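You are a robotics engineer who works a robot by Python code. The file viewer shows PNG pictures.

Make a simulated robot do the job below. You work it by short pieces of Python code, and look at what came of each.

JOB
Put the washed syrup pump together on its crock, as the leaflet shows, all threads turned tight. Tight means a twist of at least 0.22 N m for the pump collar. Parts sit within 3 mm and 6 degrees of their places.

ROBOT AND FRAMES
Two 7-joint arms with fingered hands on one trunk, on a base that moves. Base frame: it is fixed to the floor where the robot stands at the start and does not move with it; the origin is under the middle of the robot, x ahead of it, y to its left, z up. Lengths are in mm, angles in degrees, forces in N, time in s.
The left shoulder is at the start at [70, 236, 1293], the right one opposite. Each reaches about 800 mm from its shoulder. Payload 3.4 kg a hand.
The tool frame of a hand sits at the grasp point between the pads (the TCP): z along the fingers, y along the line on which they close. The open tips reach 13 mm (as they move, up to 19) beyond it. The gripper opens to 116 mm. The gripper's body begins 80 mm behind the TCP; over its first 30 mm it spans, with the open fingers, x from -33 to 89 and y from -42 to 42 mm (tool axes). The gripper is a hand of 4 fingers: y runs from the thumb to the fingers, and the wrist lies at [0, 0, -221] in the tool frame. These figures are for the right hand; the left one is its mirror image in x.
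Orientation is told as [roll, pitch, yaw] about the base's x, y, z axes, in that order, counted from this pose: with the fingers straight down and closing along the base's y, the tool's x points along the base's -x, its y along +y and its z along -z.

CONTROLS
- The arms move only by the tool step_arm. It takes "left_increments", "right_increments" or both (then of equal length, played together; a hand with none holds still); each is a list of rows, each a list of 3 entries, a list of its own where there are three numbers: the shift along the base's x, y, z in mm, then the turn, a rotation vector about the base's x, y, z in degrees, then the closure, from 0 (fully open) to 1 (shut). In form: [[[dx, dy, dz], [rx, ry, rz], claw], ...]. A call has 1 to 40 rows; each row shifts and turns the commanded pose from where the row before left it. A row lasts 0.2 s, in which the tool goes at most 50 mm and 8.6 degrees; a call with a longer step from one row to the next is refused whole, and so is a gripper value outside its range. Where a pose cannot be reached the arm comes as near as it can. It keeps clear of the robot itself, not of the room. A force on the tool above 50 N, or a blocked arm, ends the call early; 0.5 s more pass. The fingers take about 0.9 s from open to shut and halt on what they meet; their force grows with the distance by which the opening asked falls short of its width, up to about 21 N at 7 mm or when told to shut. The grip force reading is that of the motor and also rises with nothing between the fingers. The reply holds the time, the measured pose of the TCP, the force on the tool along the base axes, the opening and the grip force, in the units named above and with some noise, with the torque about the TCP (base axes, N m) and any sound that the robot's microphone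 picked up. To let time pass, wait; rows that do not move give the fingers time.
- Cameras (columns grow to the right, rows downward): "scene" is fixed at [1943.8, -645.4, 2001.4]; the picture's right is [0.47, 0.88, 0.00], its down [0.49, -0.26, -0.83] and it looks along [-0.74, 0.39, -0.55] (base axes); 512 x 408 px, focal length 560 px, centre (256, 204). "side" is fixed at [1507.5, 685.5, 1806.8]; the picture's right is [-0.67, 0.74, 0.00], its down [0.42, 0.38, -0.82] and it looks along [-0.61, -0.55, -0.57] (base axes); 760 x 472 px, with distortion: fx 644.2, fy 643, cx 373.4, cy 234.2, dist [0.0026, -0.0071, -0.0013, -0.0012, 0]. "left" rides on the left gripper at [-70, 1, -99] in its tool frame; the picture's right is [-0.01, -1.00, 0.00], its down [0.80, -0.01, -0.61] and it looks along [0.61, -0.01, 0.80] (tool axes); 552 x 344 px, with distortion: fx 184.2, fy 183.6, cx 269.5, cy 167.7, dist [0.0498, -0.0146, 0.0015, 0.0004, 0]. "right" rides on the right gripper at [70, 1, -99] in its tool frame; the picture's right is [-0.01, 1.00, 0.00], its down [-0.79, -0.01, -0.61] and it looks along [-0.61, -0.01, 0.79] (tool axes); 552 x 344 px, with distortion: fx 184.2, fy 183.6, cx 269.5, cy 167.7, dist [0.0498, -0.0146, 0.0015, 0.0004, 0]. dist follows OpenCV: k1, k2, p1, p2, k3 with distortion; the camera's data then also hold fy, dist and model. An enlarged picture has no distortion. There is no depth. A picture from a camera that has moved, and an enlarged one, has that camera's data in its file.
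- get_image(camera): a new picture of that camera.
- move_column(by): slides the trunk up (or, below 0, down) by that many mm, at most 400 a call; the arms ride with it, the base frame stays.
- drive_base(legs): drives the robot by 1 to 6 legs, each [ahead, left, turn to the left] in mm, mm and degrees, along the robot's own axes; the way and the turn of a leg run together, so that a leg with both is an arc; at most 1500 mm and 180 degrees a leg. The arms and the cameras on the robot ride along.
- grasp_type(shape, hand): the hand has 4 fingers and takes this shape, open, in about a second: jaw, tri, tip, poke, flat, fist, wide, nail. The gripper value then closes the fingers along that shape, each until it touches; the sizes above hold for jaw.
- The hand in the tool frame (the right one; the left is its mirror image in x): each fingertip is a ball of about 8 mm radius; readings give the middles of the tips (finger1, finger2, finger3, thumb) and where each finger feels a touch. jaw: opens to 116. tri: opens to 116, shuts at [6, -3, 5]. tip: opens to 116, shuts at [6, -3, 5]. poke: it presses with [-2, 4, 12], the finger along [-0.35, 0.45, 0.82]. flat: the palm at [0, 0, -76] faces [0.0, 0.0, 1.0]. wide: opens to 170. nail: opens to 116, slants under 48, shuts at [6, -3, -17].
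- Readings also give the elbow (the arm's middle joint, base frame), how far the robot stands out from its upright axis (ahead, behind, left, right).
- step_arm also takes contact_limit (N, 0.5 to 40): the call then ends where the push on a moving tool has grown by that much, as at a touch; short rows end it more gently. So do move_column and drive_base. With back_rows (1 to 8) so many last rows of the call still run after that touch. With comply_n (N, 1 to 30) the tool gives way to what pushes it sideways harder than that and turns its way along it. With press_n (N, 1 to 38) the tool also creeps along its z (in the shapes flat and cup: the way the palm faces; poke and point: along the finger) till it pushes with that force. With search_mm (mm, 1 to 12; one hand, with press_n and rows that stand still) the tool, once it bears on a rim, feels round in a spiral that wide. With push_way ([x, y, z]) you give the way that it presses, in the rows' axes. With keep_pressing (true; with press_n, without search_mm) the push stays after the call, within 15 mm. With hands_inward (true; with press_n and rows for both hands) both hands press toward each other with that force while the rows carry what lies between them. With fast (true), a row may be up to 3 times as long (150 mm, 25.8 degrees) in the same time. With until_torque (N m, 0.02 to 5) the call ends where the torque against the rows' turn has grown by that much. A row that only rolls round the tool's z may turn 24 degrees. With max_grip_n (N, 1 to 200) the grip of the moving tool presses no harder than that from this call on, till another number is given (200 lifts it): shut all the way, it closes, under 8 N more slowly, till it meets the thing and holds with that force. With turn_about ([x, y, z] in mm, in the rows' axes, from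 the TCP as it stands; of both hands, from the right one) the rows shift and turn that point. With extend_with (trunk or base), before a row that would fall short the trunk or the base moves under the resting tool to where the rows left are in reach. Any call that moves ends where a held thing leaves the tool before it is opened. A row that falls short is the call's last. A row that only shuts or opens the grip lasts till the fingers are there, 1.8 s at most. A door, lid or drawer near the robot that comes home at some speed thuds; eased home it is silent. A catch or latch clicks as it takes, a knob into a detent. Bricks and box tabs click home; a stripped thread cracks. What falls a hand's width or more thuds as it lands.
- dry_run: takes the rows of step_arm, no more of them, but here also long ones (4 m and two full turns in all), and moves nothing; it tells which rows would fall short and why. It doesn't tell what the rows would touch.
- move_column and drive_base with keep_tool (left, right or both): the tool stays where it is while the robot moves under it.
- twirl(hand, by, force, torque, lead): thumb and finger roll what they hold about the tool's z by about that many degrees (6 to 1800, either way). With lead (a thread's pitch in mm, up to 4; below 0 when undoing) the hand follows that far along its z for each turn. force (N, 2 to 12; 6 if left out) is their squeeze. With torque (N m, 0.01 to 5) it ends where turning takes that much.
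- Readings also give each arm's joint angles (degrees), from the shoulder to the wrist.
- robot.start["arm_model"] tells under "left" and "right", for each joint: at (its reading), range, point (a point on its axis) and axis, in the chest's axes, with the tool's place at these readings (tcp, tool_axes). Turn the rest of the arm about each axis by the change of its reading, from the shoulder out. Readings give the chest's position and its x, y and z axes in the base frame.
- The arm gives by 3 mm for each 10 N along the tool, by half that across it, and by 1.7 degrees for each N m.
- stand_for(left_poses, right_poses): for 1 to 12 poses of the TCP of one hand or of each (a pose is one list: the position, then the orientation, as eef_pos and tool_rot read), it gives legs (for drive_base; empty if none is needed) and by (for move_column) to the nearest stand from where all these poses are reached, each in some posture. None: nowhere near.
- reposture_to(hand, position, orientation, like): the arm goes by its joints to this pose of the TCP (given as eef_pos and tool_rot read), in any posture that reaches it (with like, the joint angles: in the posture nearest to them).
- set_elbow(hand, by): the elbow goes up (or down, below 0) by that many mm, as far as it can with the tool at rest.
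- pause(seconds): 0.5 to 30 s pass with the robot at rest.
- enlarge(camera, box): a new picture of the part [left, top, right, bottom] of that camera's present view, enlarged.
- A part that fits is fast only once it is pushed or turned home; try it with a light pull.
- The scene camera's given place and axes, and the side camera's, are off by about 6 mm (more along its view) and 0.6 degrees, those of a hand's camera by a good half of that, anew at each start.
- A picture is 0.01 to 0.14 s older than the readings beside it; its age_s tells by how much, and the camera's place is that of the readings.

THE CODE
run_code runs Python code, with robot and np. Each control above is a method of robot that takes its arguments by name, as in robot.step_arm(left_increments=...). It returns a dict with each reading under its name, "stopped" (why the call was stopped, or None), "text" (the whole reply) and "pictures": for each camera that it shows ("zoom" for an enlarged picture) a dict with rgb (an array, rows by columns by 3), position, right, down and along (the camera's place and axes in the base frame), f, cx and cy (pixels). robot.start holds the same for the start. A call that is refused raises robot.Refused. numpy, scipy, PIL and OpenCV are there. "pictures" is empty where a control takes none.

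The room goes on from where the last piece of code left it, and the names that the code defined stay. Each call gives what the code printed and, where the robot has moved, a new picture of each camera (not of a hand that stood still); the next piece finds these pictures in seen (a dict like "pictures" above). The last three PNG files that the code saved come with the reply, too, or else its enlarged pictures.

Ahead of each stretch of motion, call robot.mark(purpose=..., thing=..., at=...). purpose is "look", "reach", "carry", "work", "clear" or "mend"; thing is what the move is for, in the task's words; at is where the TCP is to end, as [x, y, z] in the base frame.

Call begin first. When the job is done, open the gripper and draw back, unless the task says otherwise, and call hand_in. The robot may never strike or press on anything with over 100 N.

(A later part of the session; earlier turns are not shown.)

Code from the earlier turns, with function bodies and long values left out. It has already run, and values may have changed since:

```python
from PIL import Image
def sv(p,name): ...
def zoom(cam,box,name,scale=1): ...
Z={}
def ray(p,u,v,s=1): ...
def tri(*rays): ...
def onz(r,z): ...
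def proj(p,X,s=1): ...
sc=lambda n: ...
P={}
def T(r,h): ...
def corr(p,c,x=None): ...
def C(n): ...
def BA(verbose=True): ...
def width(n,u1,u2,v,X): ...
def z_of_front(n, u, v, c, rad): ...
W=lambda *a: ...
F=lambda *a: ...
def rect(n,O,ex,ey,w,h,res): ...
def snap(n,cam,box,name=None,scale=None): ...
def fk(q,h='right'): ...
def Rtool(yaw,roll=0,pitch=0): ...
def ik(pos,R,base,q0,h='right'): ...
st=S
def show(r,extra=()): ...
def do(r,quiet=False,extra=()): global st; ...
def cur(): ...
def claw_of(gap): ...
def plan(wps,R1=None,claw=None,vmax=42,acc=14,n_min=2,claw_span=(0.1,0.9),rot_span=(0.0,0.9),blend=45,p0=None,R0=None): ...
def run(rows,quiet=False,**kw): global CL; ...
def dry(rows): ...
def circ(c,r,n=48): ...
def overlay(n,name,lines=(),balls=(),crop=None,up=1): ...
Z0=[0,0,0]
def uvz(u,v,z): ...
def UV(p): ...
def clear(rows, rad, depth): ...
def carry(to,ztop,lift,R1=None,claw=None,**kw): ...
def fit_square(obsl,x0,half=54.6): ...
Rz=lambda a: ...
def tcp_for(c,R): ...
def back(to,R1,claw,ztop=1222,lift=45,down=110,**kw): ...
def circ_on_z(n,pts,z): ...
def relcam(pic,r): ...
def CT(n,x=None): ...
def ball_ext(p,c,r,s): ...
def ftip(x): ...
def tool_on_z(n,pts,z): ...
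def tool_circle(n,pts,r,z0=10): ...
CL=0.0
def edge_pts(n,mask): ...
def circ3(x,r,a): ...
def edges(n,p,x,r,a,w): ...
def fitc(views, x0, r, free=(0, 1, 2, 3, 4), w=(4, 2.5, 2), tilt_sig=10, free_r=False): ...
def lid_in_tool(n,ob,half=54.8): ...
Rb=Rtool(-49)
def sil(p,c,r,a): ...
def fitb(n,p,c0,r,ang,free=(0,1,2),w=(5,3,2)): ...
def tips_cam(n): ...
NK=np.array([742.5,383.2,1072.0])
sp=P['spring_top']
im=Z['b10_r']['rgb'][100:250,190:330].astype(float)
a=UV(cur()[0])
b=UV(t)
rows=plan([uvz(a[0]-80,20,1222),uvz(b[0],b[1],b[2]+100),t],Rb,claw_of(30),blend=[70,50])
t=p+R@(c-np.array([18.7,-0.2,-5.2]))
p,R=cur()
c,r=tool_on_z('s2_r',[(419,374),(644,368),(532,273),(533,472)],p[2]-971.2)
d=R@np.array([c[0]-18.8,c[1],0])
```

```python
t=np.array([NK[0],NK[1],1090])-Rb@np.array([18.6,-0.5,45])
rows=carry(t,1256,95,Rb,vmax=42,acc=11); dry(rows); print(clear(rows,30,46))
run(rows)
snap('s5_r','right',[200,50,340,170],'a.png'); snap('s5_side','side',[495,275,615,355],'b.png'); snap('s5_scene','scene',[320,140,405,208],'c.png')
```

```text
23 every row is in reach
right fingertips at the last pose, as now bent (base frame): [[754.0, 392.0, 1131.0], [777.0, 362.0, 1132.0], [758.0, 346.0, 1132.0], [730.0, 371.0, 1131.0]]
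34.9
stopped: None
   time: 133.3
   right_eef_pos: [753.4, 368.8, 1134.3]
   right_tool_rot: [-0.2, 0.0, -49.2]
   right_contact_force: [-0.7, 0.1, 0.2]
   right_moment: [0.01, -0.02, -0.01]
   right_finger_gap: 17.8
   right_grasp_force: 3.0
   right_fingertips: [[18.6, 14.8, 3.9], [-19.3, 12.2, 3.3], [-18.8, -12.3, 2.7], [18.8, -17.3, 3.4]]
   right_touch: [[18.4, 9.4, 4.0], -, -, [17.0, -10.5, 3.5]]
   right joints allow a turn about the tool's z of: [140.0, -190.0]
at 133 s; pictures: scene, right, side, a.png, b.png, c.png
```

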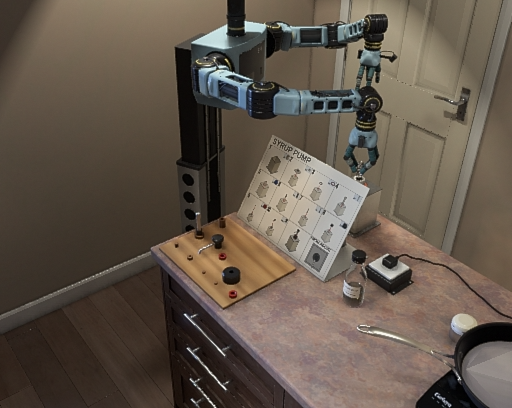

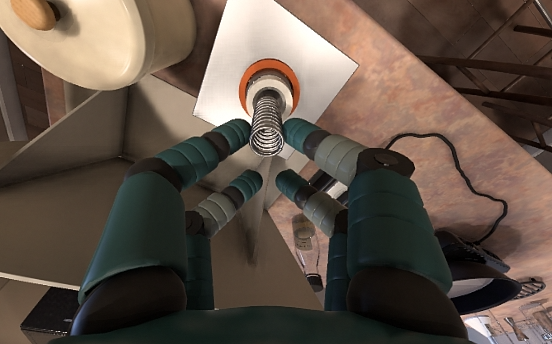

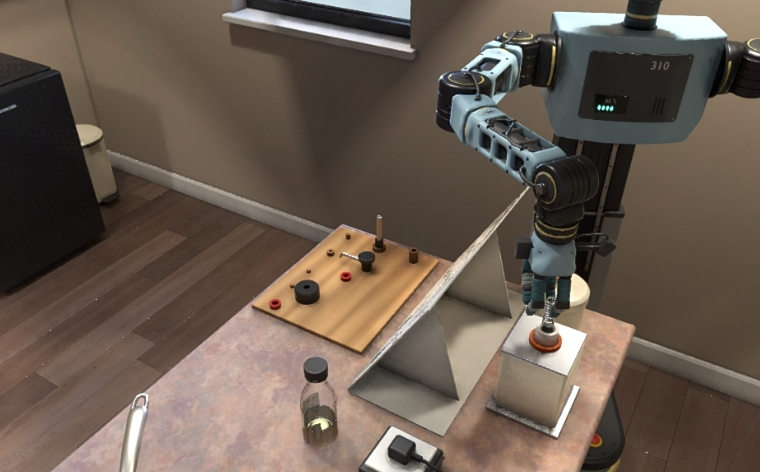

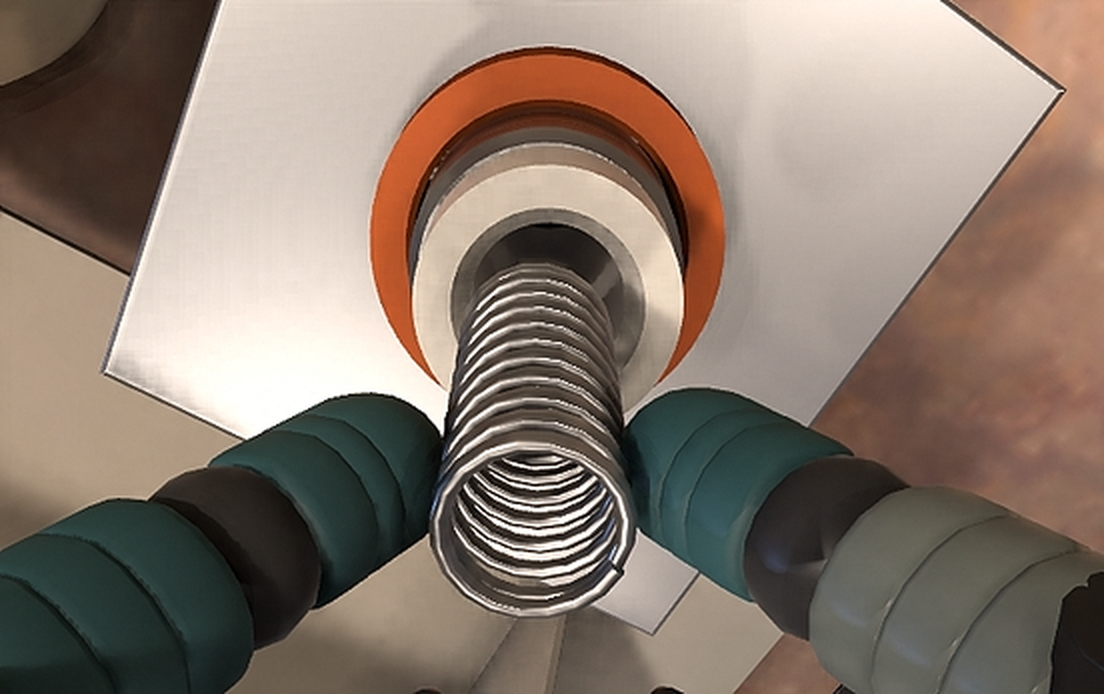

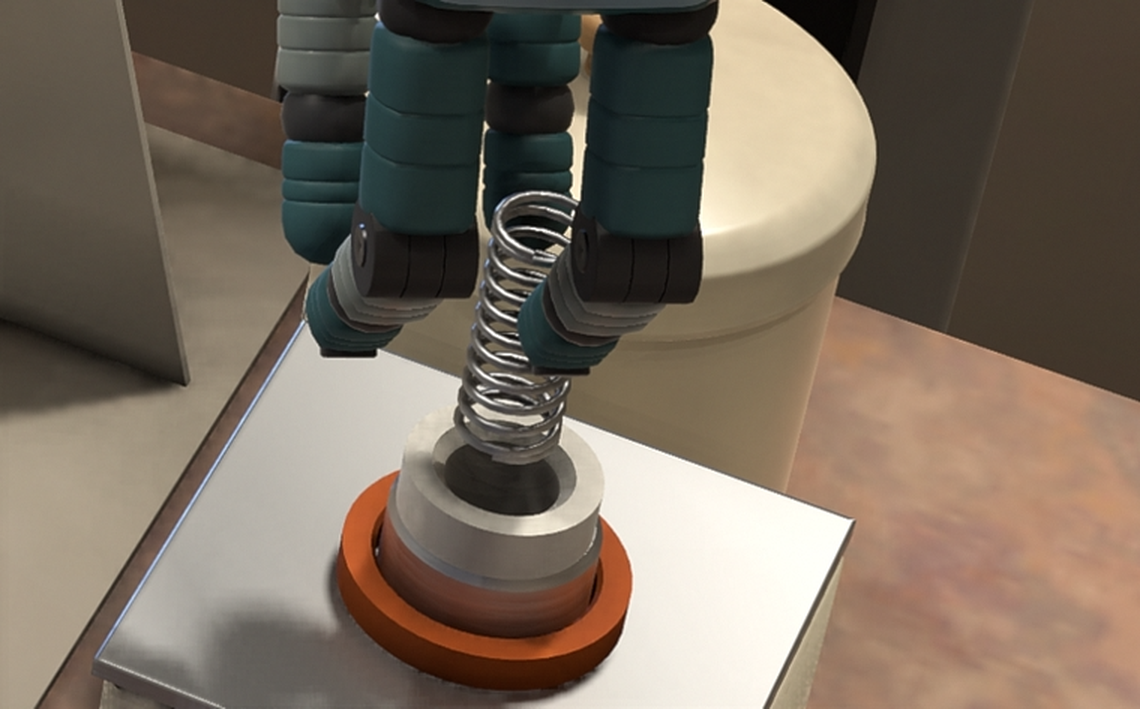

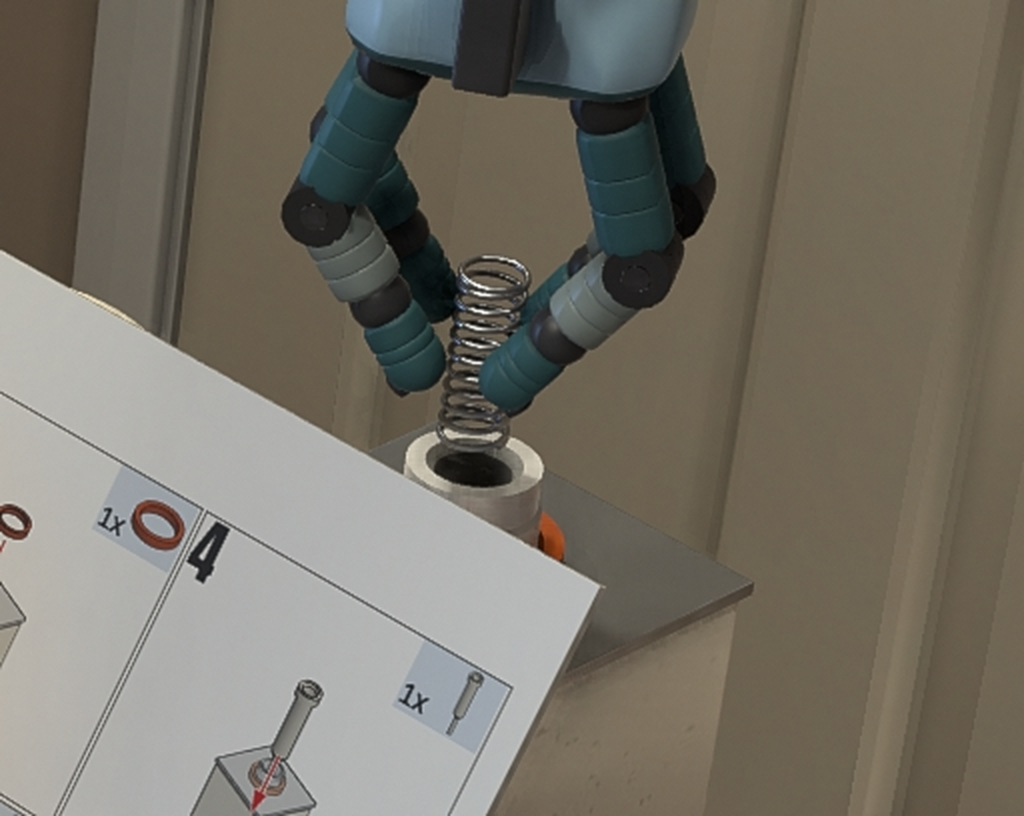

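```python
A,e1=tri(ray(C('s5_side'),508,426,1.5),ray(C('s5_scene'),474,428,2)); B,e2=tri(ray(C('s5_side'),503,464,1.5),ray(C('s5_scene'),473,463,2)); print(A,B,B-A)
p,R=cur()
x,r,e=fitc([('s5_r',CT('s5_r'),np.r_[np.arange(-110,111,3)])],np.r_[tool_on_z('s5_r',[(548,304)],p[2]-1082),0,0],12.6,free=(0,1),w=(4,2,2)); print(x,e)
sb=tool_on_z('s5_r',[(536,263)],44.5)-[9.4,0,0]; print(sb, R@(x[:3]-sb))
d=((B-A)+R@(x[:3]-sb))/2; print(d)
rows=[[[d[0],d[1],-3],Z0,CL],[[0,0,-4],Z0,CL],[[0,0,-4],Z0,CL]]+[[[0,0,-5],Z0,CL]]*5+[[[0,0,-1],Z0,CL]]
run(rows,contact_limit=3)
snap('s6_r','right',[200,60,340,180],'a.png'); snap('s6_scene','scene',[320,140,405,208],'c.png')
```

```text
[ 742.   382.2 1092.7] [ 742.3  382.8 1082.8] [ 0.2  0.5 -9.9]
[18.7  0.5 52.3  0.   0. ] 0.45
[17.4 -0.8 44.5] [ 0.1  1.8 -7.8]
[ 0.2  1.2 -8.9]
stopped: None
   time: 135.5
   right_eef_pos: [754.3, 369.7, 1097.9]
   right_tool_rot: [-0.2, 0.0, -49.2]
   right_contact_force: [0.5, -0.4, -0.4]
   right_moment: [0.0, 0.0, -0.04]
   right_finger_gap: 17.8
   right_grasp_force: 2.5
   right_fingertips: [[18.6, 14.8, 3.9], [-19.3, 12.2, 3.3], [-18.8, -12.3, 2.7], [18.8, -17.3, 3.4]]
   right_touch: [[18.6, 9.3, 3.5], -, -, [16.8, -10.1, 4.3]]
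   right joints allow a turn about the tool's z of: [140.0, -190.0]
at 136 s; pictures: scene, right, side, a.png, c.png
```

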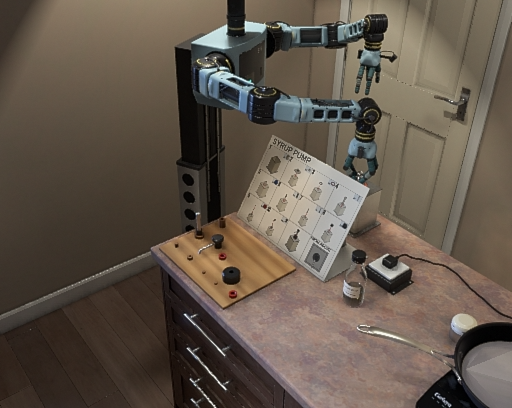

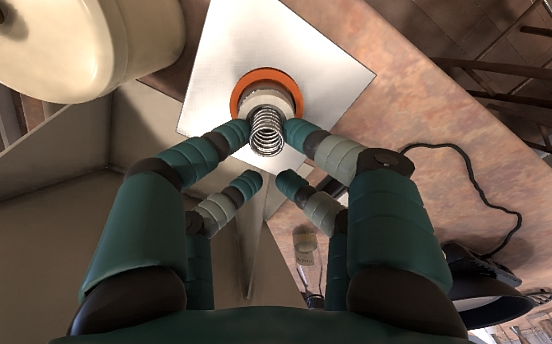

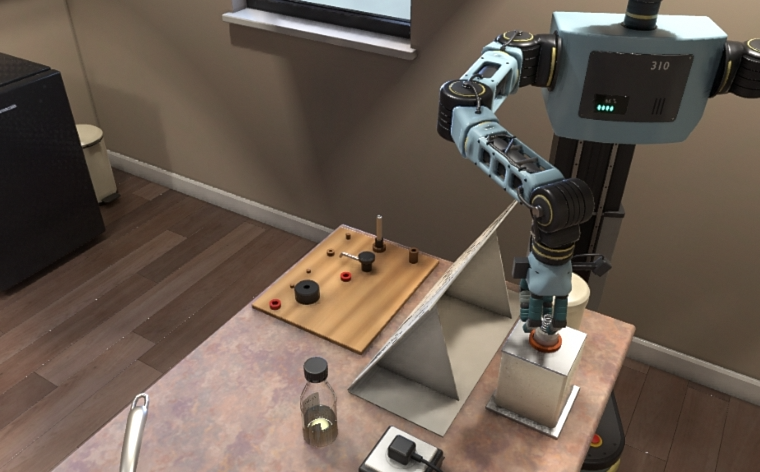

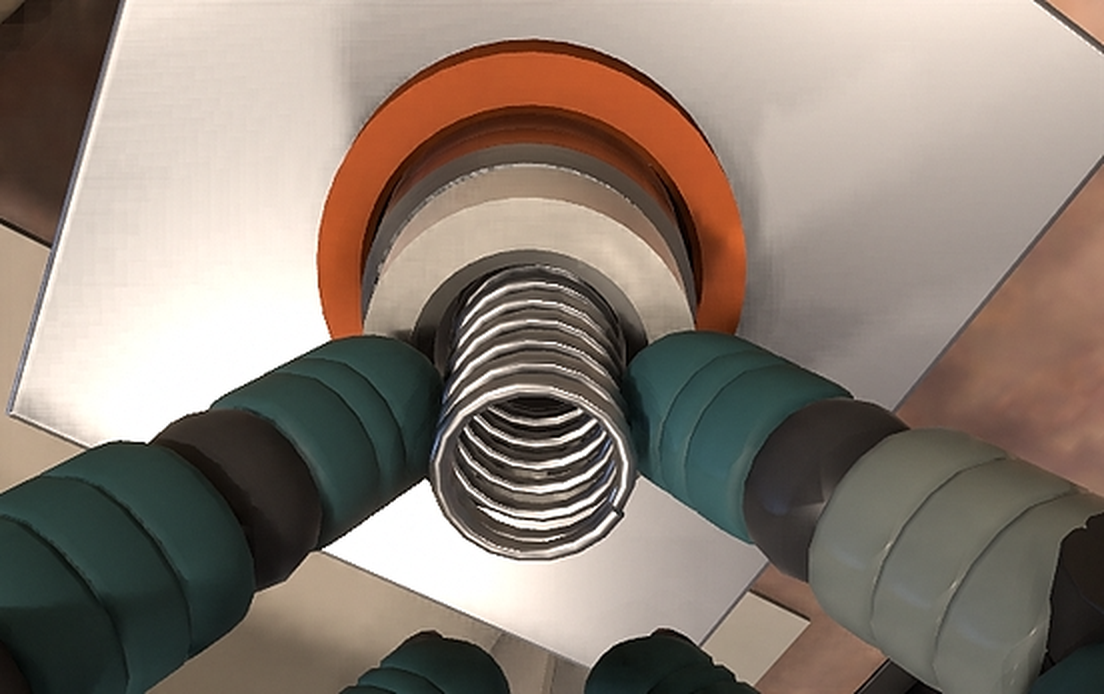

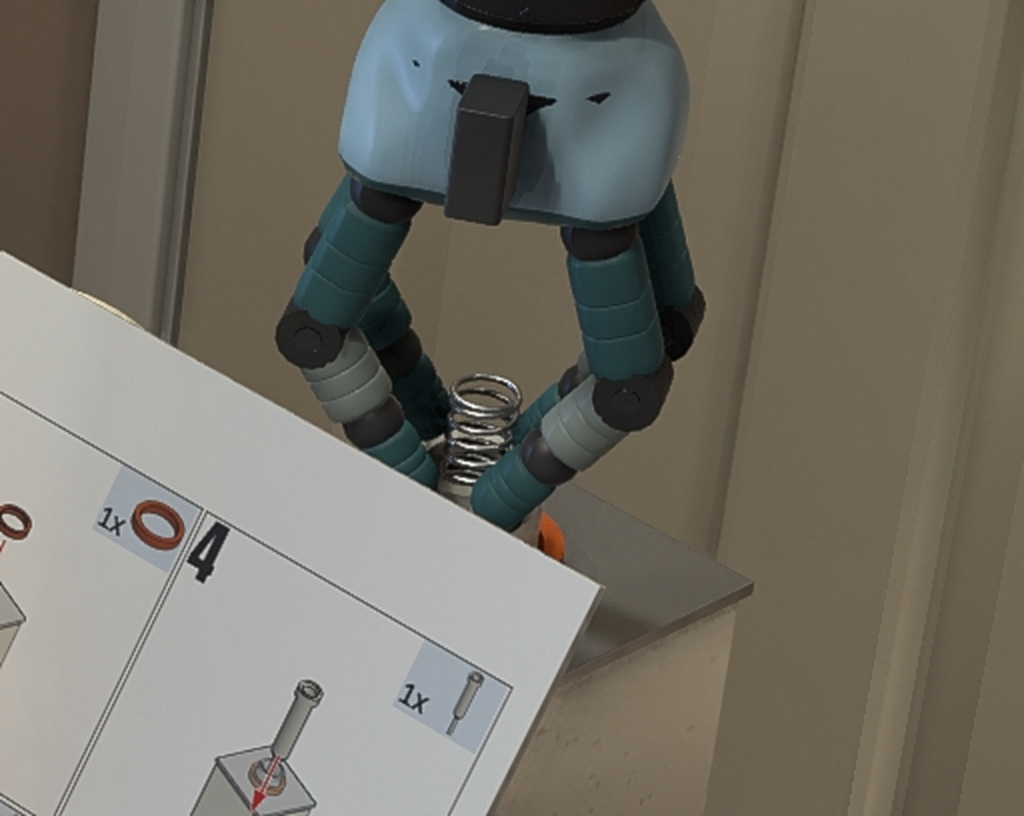

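```python
robot.mark(purpose='clear',thing='spring',at=list(cur()[0]))
run([[Z0,Z0,claw_of(25)],[Z0,Z0,claw_of(25)]],True)
snap('s7_r','right',[200,60,340,180],'c.png')
pt=P['pist_top']; t=tcp_for(pt+[0,0,14],Rb)
rows=back(t,Rb,claw_of(22),ztop=1222,down=90,claw_span=(.2,.7)); dry(rows); print(clear(rows,55,15))
robot.mark(purpose='reach',thing='piston',at=list(tcp_for(pt-[0,0,12],Rb)))
run(rows); print(st['right_joint angles'])
snap('p1_r','right',[210,60,330,170],'a.png'); snap('p1c_side','side',[495,290,615,370],'b.png')
```

```text
20 every row is in reach
right fingertips at the last pose, as now bent (base frame): [[610.0, -98.0, 1026.0], [635.0, -127.0, 1026.0], [604.0, -153.0, 1026.0], [579.0, -125.0, 1026.0]]
28.9
stopped: None
   time: 142.1
   right_eef_pos: [606.7, -124.7, 1030.2]
   right_tool_rot: [0.2, 0.1, -48.7]
   right_contact_force: [0.8, 0.9, 0.7]
   right_moment: [-0.01, 0.0, -0.01]
   right_finger_gap: 20.3
   right_grasp_force: 0.0
   right_fingertips: [[19.1, 18.8, 4.6], [-18.7, 19.1, 4.5], [-19.2, -18.8, 5.3], [18.9, -19.8, 4.8]]
   right joints allow a turn about the tool's z of: [190.0, -160.0]
[97.8, 134.4, -112.3, 123.7, 76.0, -79.1, -14.2]
at 142 s; pictures: scene, right, side, c.png, a.png, b.png
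```

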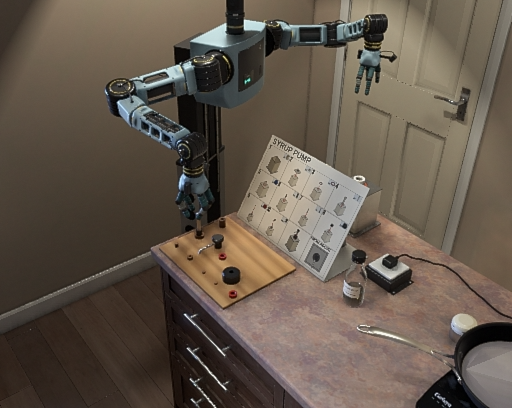

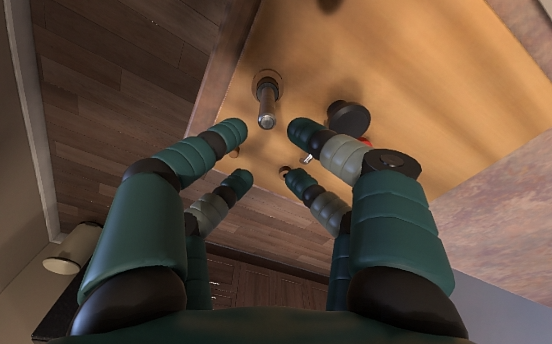

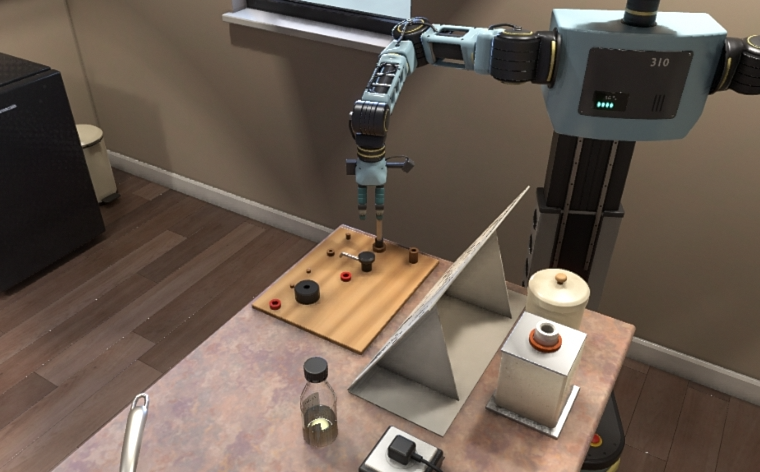

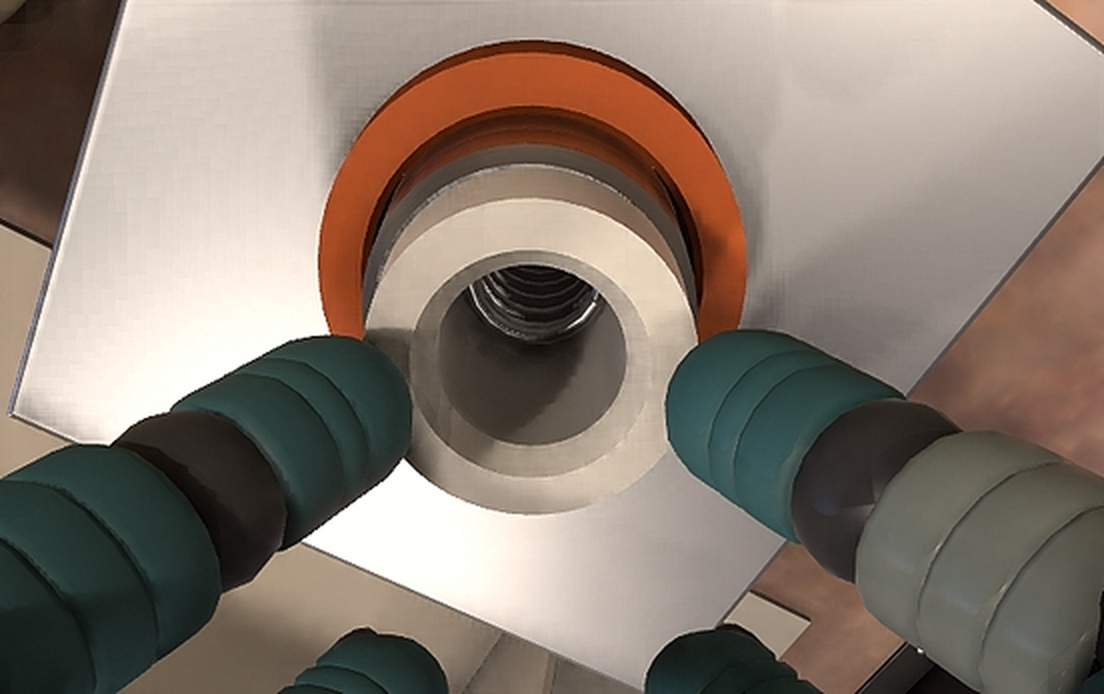

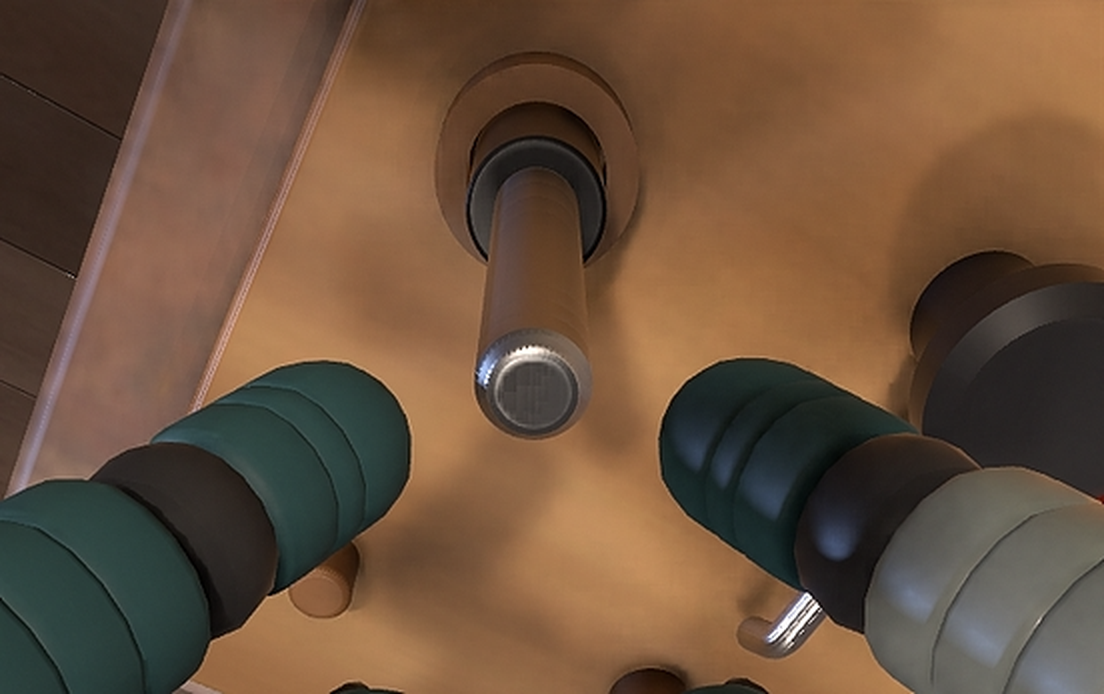

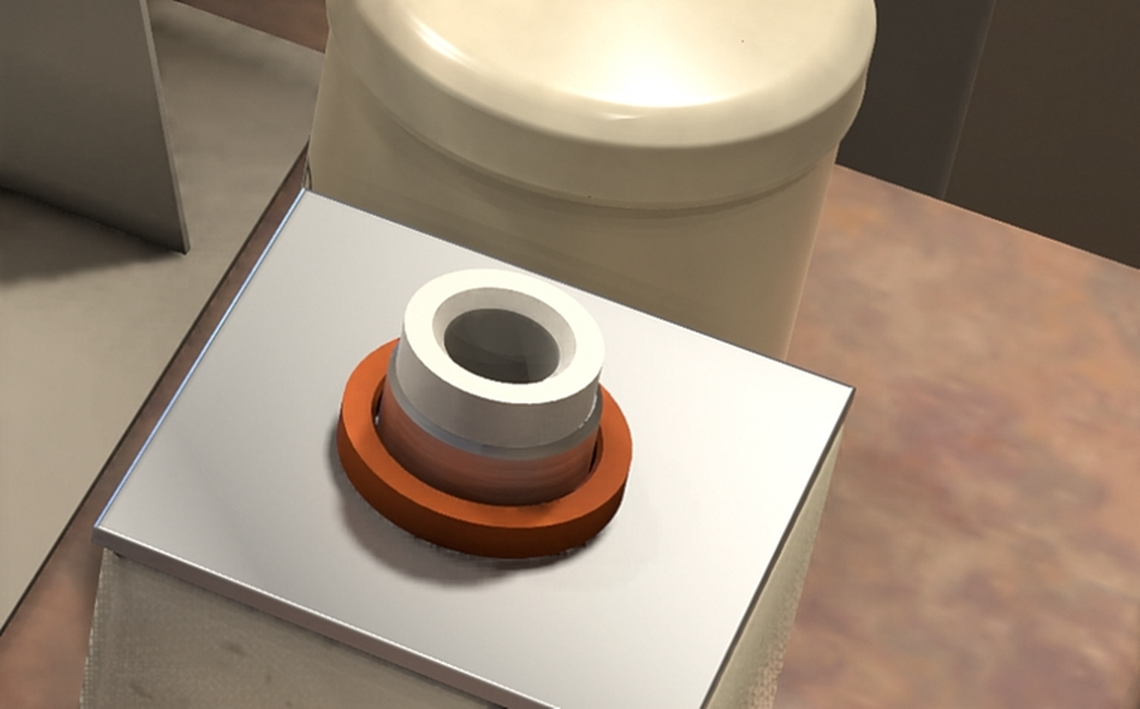

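```python
p,R=cur(); c=tool_on_z('p1_r',[(533,396)],p[2]-1011.2); print(c,p+R@c, tool_on_z('p1_r',[(467,207),(607,205),(537,136)],p[2]-948))
# depth of the spring's top in the bore
for z in (40,45,50,55): print(z-15.9, tool_on_z('s7_r',[(535,342)],z))
t=p+R@(c-np.array([18.7,-0.2,-8.2]))
run(plan([t],Rb,claw_of(18),vmax=10,acc=5))
snap('p2_r','right',[210,80,330,190],'a.png'); print(tips_cam('p2_r'))
```

```text
[17.6 -0.8 19. ] [ 594.5 -111.9 1011.2] (array([17.5, -1.2, 82.2]), 10.0)
24.1 [11.1 -1.2 40. ]
29.1 [ 9.  -1.4 45. ]
34.1 [ 6.9 -1.5 50. ]
39.1 [ 4.7 -1.6 55. ]
stopped: None
   time: 143.5
   right_eef_pos: [607.3, -126.7, 1001.8]
   right_tool_rot: [0.2, 0.0, -49.2]
   right_contact_force: [-0.9, -0.1, -0.1]
   right_moment: [0.02, 0.01, -0.01]
   right_finger_gap: 17.2
   right_grasp_force: 0.0
   right_fingertips: [[19.0, 17.7, 5.5], [-19.5, 16.1, 3.7], [-19.6, -16.8, 4.7], [19.0, -17.1, 5.2]]
   right joints allow a turn about the tool's z of: [190.0, -160.0]
(array([18.8, 17.5,  4.8]), array([ 18.8, -16.9,   4.8]))
at 144 s; pictures: scene, right, side, a.png
```

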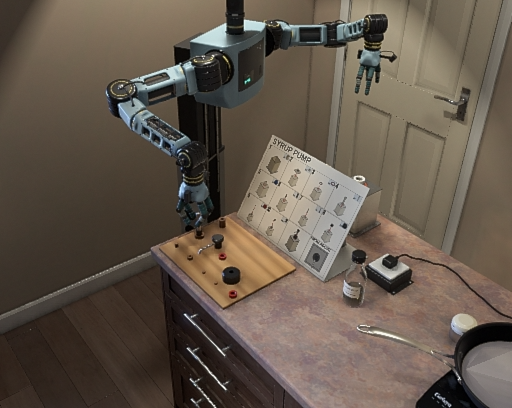

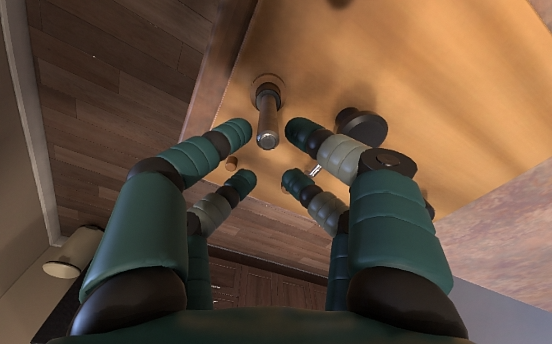

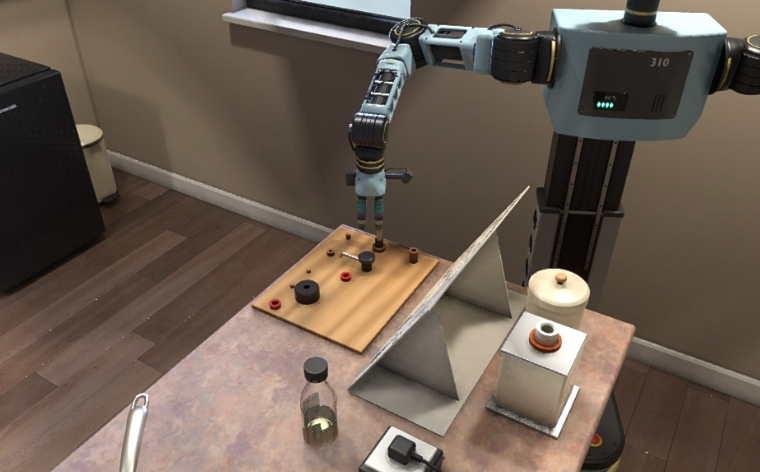

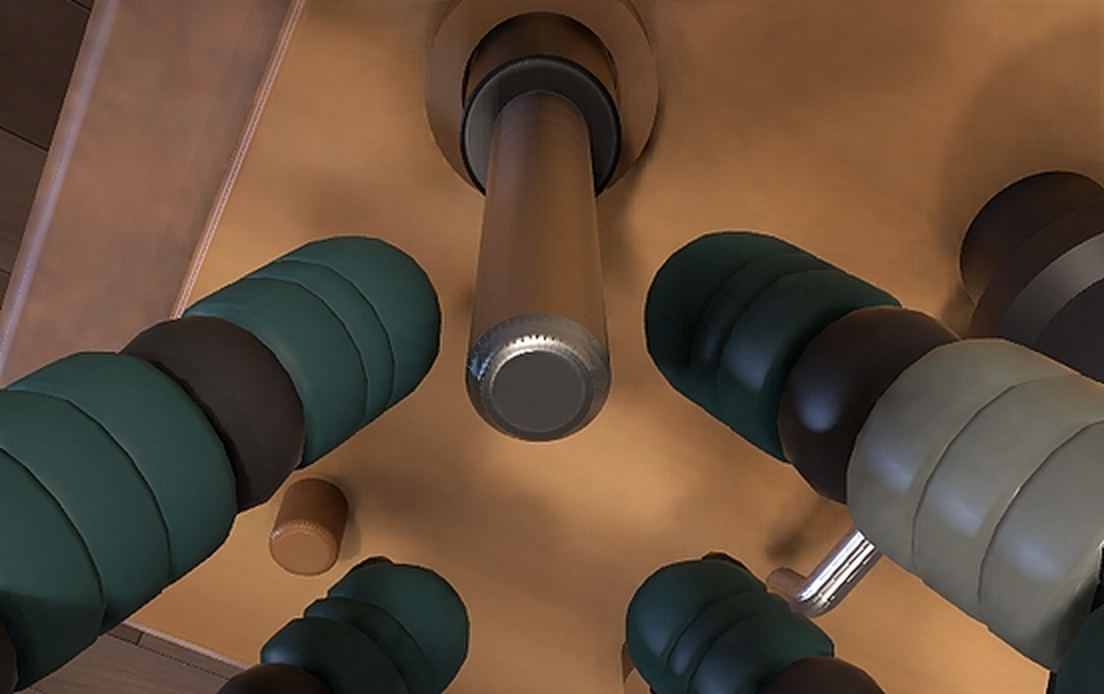

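```python
p,R=cur(); c=tool_on_z('p2_r',[(538,392)],p[2]-1011.2); c2=tool_on_z('p2_r',[(461,135),(622,132),(541,55)],p[2]-948); print(c,c2)
d=R@np.array([c[0]-18.8,c[1]-0.2,0]); 
if np.linalg.norm(d)<0.5: d*=0
run([[d.tolist(),Z0,claw_of(14.5)],[Z0,Z0,claw_of(7.5)],[Z0,Z0,claw_of(7.5)],[Z0,Z0,claw_of(7.5)]],max_grip_n=4)
snap('p3_r','right',[210,80,330,190],'a.png')
if st['right_grasp_force']>0.8 and 'right_touch' in st:
    robot.mark(purpose='carry',thing='piston',at=list(tcp_for([NK[0],NK[1],1130],Rb)))
    run([[[0,0,3],Z0,CL],[[0,0,6],Z0,CL],[[0,0,6],Z0,CL],[[0,0,3],Z0,CL]])
snap('p4_r','right',[210,80,330,190],'b.png'); snap('p4_side','side',[330,190,430,260],'c.png')
```

```text
[19.9  0.1 -9.4] (array([19.3, -0.3, 53.8]), 9.93)
stopped: None
   time: 144.6
   right_eef_pos: [606.2, -126.1, 1002.6]
   right_tool_rot: [0.2, 0.0, -49.2]
   right_contact_force: [-0.6, -0.4, 1.1]
   right_mean force: [0.03, -0.27, -0.02]
   right_moment: [0.01, -0.01, -0.01]
   right_finger_gap: 13.3
   right_grasp_force: 4.0
   right_fingertips: [[19.3, 11.9, 4.0], [-19.4, 9.7, 2.0], [-19.3, -8.7, 2.8], [18.9, -12.8, 3.8]]
   right_touch: [[17.6, 5.7, 4.4], -, -, [19.2, -6.1, 3.9]]
   right joints allow a turn about the tool's z of: [190.0, -160.0]
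stopped: None
   time: 145.9
   right_eef_pos: [606.6, -125.1, 1022.0]
   right_tool_rot: [0.2, 0.0, -49.2]
   right_contact_force: [-0.5, 0.5, -0.1]
   right_moment: [0.01, 0.02, 0.01]
   right_finger_gap: 12.9
   right_grasp_force: 3.9
   right_fingertips: [[19.3, 11.9, 4.0], [-19.2, 7.8, 2.3], [-19.6, -9.0, 2.0], [18.9, -12.8, 3.8]]
   right_touch: [[18.2, 6.0, 4.4], -, -, [19.3, -5.1, 3.6]]
   right joints allow a turn about the tool's z of: [190.0, -160.0]
at 146 s; pictures: scene, right, side, a.png, b.png, c.png
```

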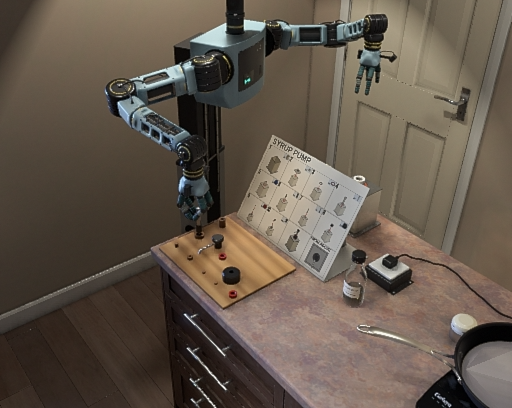

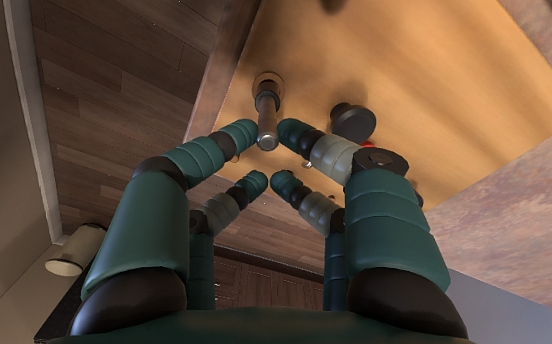

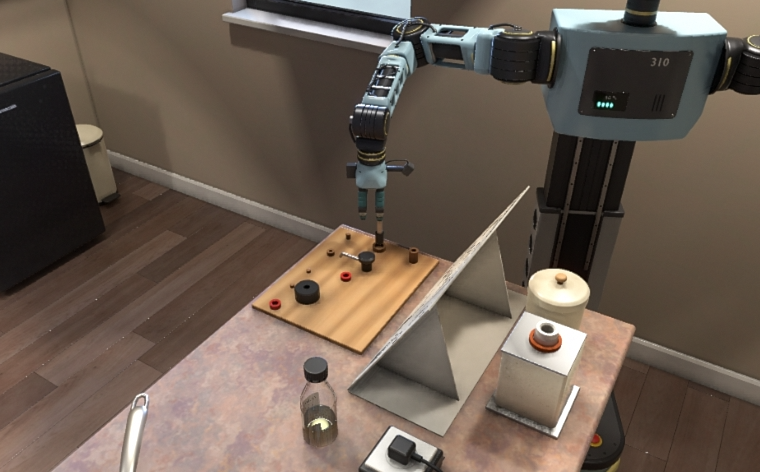

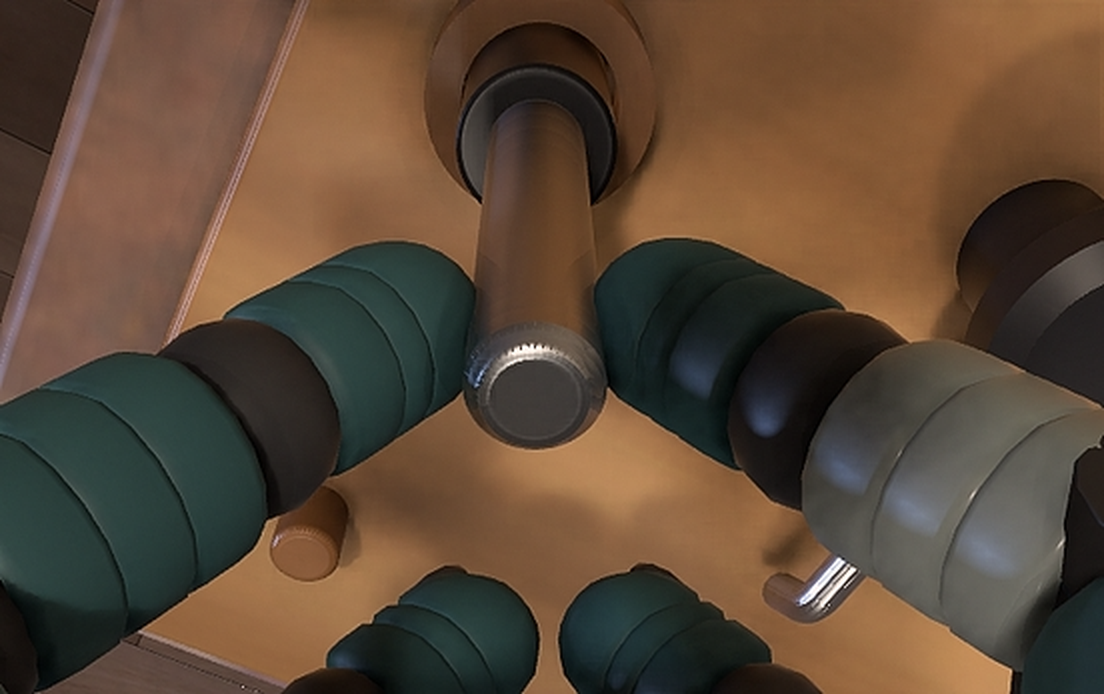

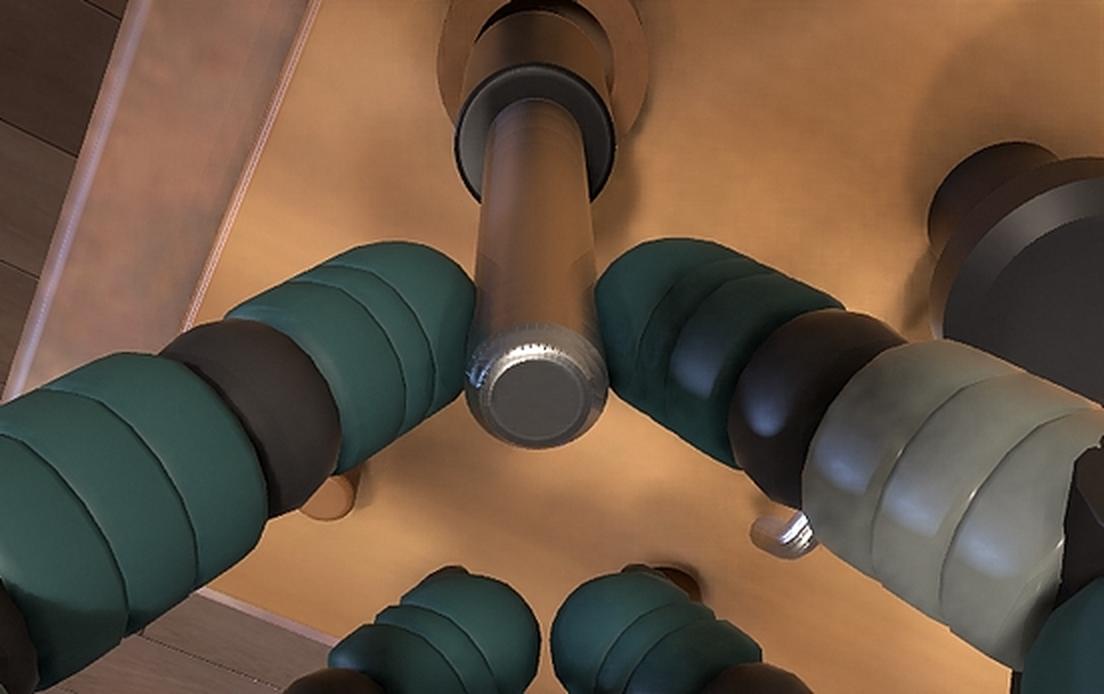

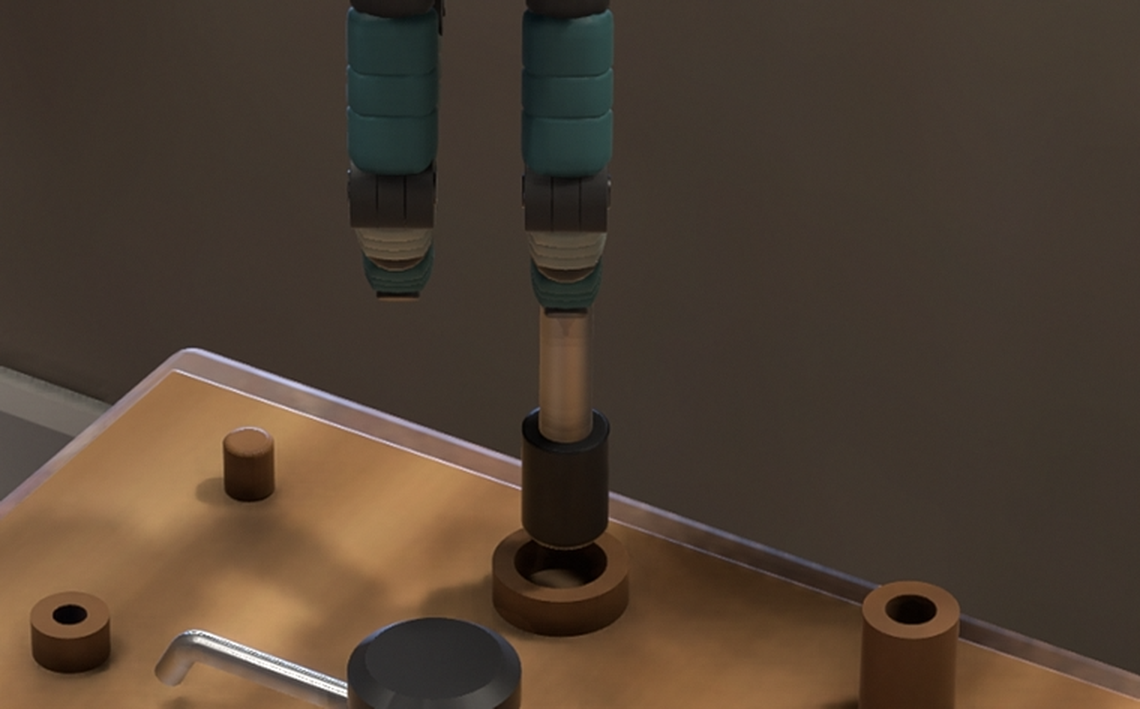

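```python
print(cur())
print(st.keys())
print(P, NK)
```

```text
(array([ 606.6, -125.1, 1022. ]), array([[-0.7,  0.8,  0. ],
       [ 0.8,  0.7,  0. ],
       [ 0. ,  0. , -1. ]]))
dict_keys(['stopped', 'text', 'time', 'left_eef_pos', 'left_tool_rot', 'left_contact_force', 'left_moment', 'left_finger_gap', 'left_grasp_force', 'left_shape', 'left_fingertips', 'left_joint angles', 'left_elbow', 'right_eef_pos', 'right_tool_rot', 'right_contact_force', 'right_moment', 'right_finger_gap', 'right_grasp_force', 'right_shape', 'right_fingertips', 'right_touch', 'right_joint angles', 'right_elbow', "right joints allow a turn about the tool's z of", 'trunk travel left (down, up)', 'robot x, y, heading', 'stands out', 'chest position', 'chest axes', 'pictures'])
{'cyl_top': array([ 577. ,  -22.6, 1070.6]), 'pist_top': array([ 593.7, -111. , 1011.2]), 'spring_top': array([ 609.7, -194.2,  971.4]), 'ball': array([ 683.3, -180.3,  937.5]), 'head_top': array([669.1, -81.3, 958.3]), 'spout_tip': array([ 682.8, -149.9,  928.9]), 'gasket': array([665.7, -10.5, 929.2]), 'red1': array([724.6, -92.1, 931.2]), 'collar': array([ 823.2, -110.2,  948.6]), 'neck': array([810.5,   4.9, 953.3]), 'lidA': array([767.3, -58.8, 932.9]), 'lidB': array([747. ,  48.1, 933. ]), 'lidC': array([854.1,  69.1, 932.9]), 'lidD': array([874.7, -38.1, 932.9]), 'peg1': array([ 821.5, -158.8,  927.5]), 'boardA': array([533.9,  18.5, 919.8]), 'crockIn1': array([ 684.9,  421.9, 1047.2]), 'crockIn2': array([ 780.1,  439.4, 1048.3]), 'foot1': array([793. , 457.8, 917.1]), 'foot2': array([816.4, 333.2, 915.9]), 'boardB': array([ 585.5, -243. ,  919.9]), 'leafBL': array([536.1,  50.6, 912.3]), 'leafBR': array([947.2, 125.2, 914.7]), 'leafTL': array([ 509.5,  196.1, 1174.5]), 'leafTR': array([ 921.5,  271.1, 1175.4]), 'left0':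 array([ 495.9,  299.1, 1174.4]), 'left1': array([ 458.2,  299.1, 1174.4]), 'left2': array([ 457.7,  167.9, 1174. ]), 'left3': array([ 496.5,  167.3, 1174.4]), 'peg2': array([ 763.2, -170.2,  927.4]), 'red2': array([ 888.2, -137.3,  931.2]), 'right0': array([ 506.1, -152.3, 1265.1]), 'right1': array([ 543.9, -151.4, 1265.6]), 'right2': array([ 544.5, -282.8, 1266. ]), 'right3': array([ 507.3, -282.9, 1266. ]), 'crockIn0': array([ 702.3,  327.4, 1047. ]), 'crockIn3': array([ 798.3,  345.2, 1048.3]), 'foot3': array([666.3, 433.8, 916.5]), 'h2t1': array([ 679.6,  382.8, 1314.8]), 'h2t2': array([ 756.2,  276.5, 1315.2]), 'h2t3': array([ 725.7,  254.3, 1315.3]), 'lbase': array([914. , 312.6, 912.1]), 'h3t0': array([782.5,  41.4, 995.8]), 'h3t1': array([819.7,  49. , 995.8]), 'h3t2': array([836.5, -37.8, 995.7]), 'h3t3': array([800.1, -44.9, 994.5])} [ 742.5  383.2 1072. ]
at 146 s; pictures: none, as the robot has not moved
```

```python
t=np.array([NK[0],NK[1],1093.])-Rb@np.array([19,-0.3,81]); print(t)
rows=carry(t,1290,70,Rb,vmax=38,acc=10); dry(rows); print(clear(rows,30,82))
d=robot.dry_run(right_increments=rows)
if clear(rows,30,82)>15 and 'short' not in d['text'].lower().replace('no row falls short','').replace('none would fall short',''):
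    robot.mark(purpose='carry',thing='piston',at=[float(x) for x in t])
    run(rows)
    snap('h','right',[170,40,370,230],'a.png'); snap('s','side',[485,225,625,345],'b.png'); snap('c','scene',[315,105,410,190],'c.png')
```

```text
[ 755.2  369.1 1174. ]
23 every row is in reach
right fingertips at the last pose, as now bent (base frame): [[752.0, 391.0, 1169.0], [774.0, 360.0, 1171.0], [761.0, 348.0, 1171.0], [733.0, 374.0, 1169.0]]
33.3
stopped: None
   time: 151.7
   right_eef_pos: [756.8, 368.1, 1171.3]
   right_tool_rot: [-0.2, -0.2, -48.8]
   right_contact_force: [-0.1, 0.6, 0.0]
   right_moment: [0.0, 0.0, 0.01]
   right_finger_gap: 10.4
   right_grasp_force: 3.9
   right_fingertips: [[19.3, 11.9, 4.0], [-19.2, 7.8, 2.3], [-18.3, -8.1, 3.3], [19.2, -11.9, 4.3]]
   right_touch: [[18.1, 6.4, 4.2], -, -, [18.4, -6.0, 3.5]]
   right joints allow a turn about the tool's z of: [140.0, -190.0]
at 152 s; pictures: scene, right, side, a.png, b.png, c.png
```

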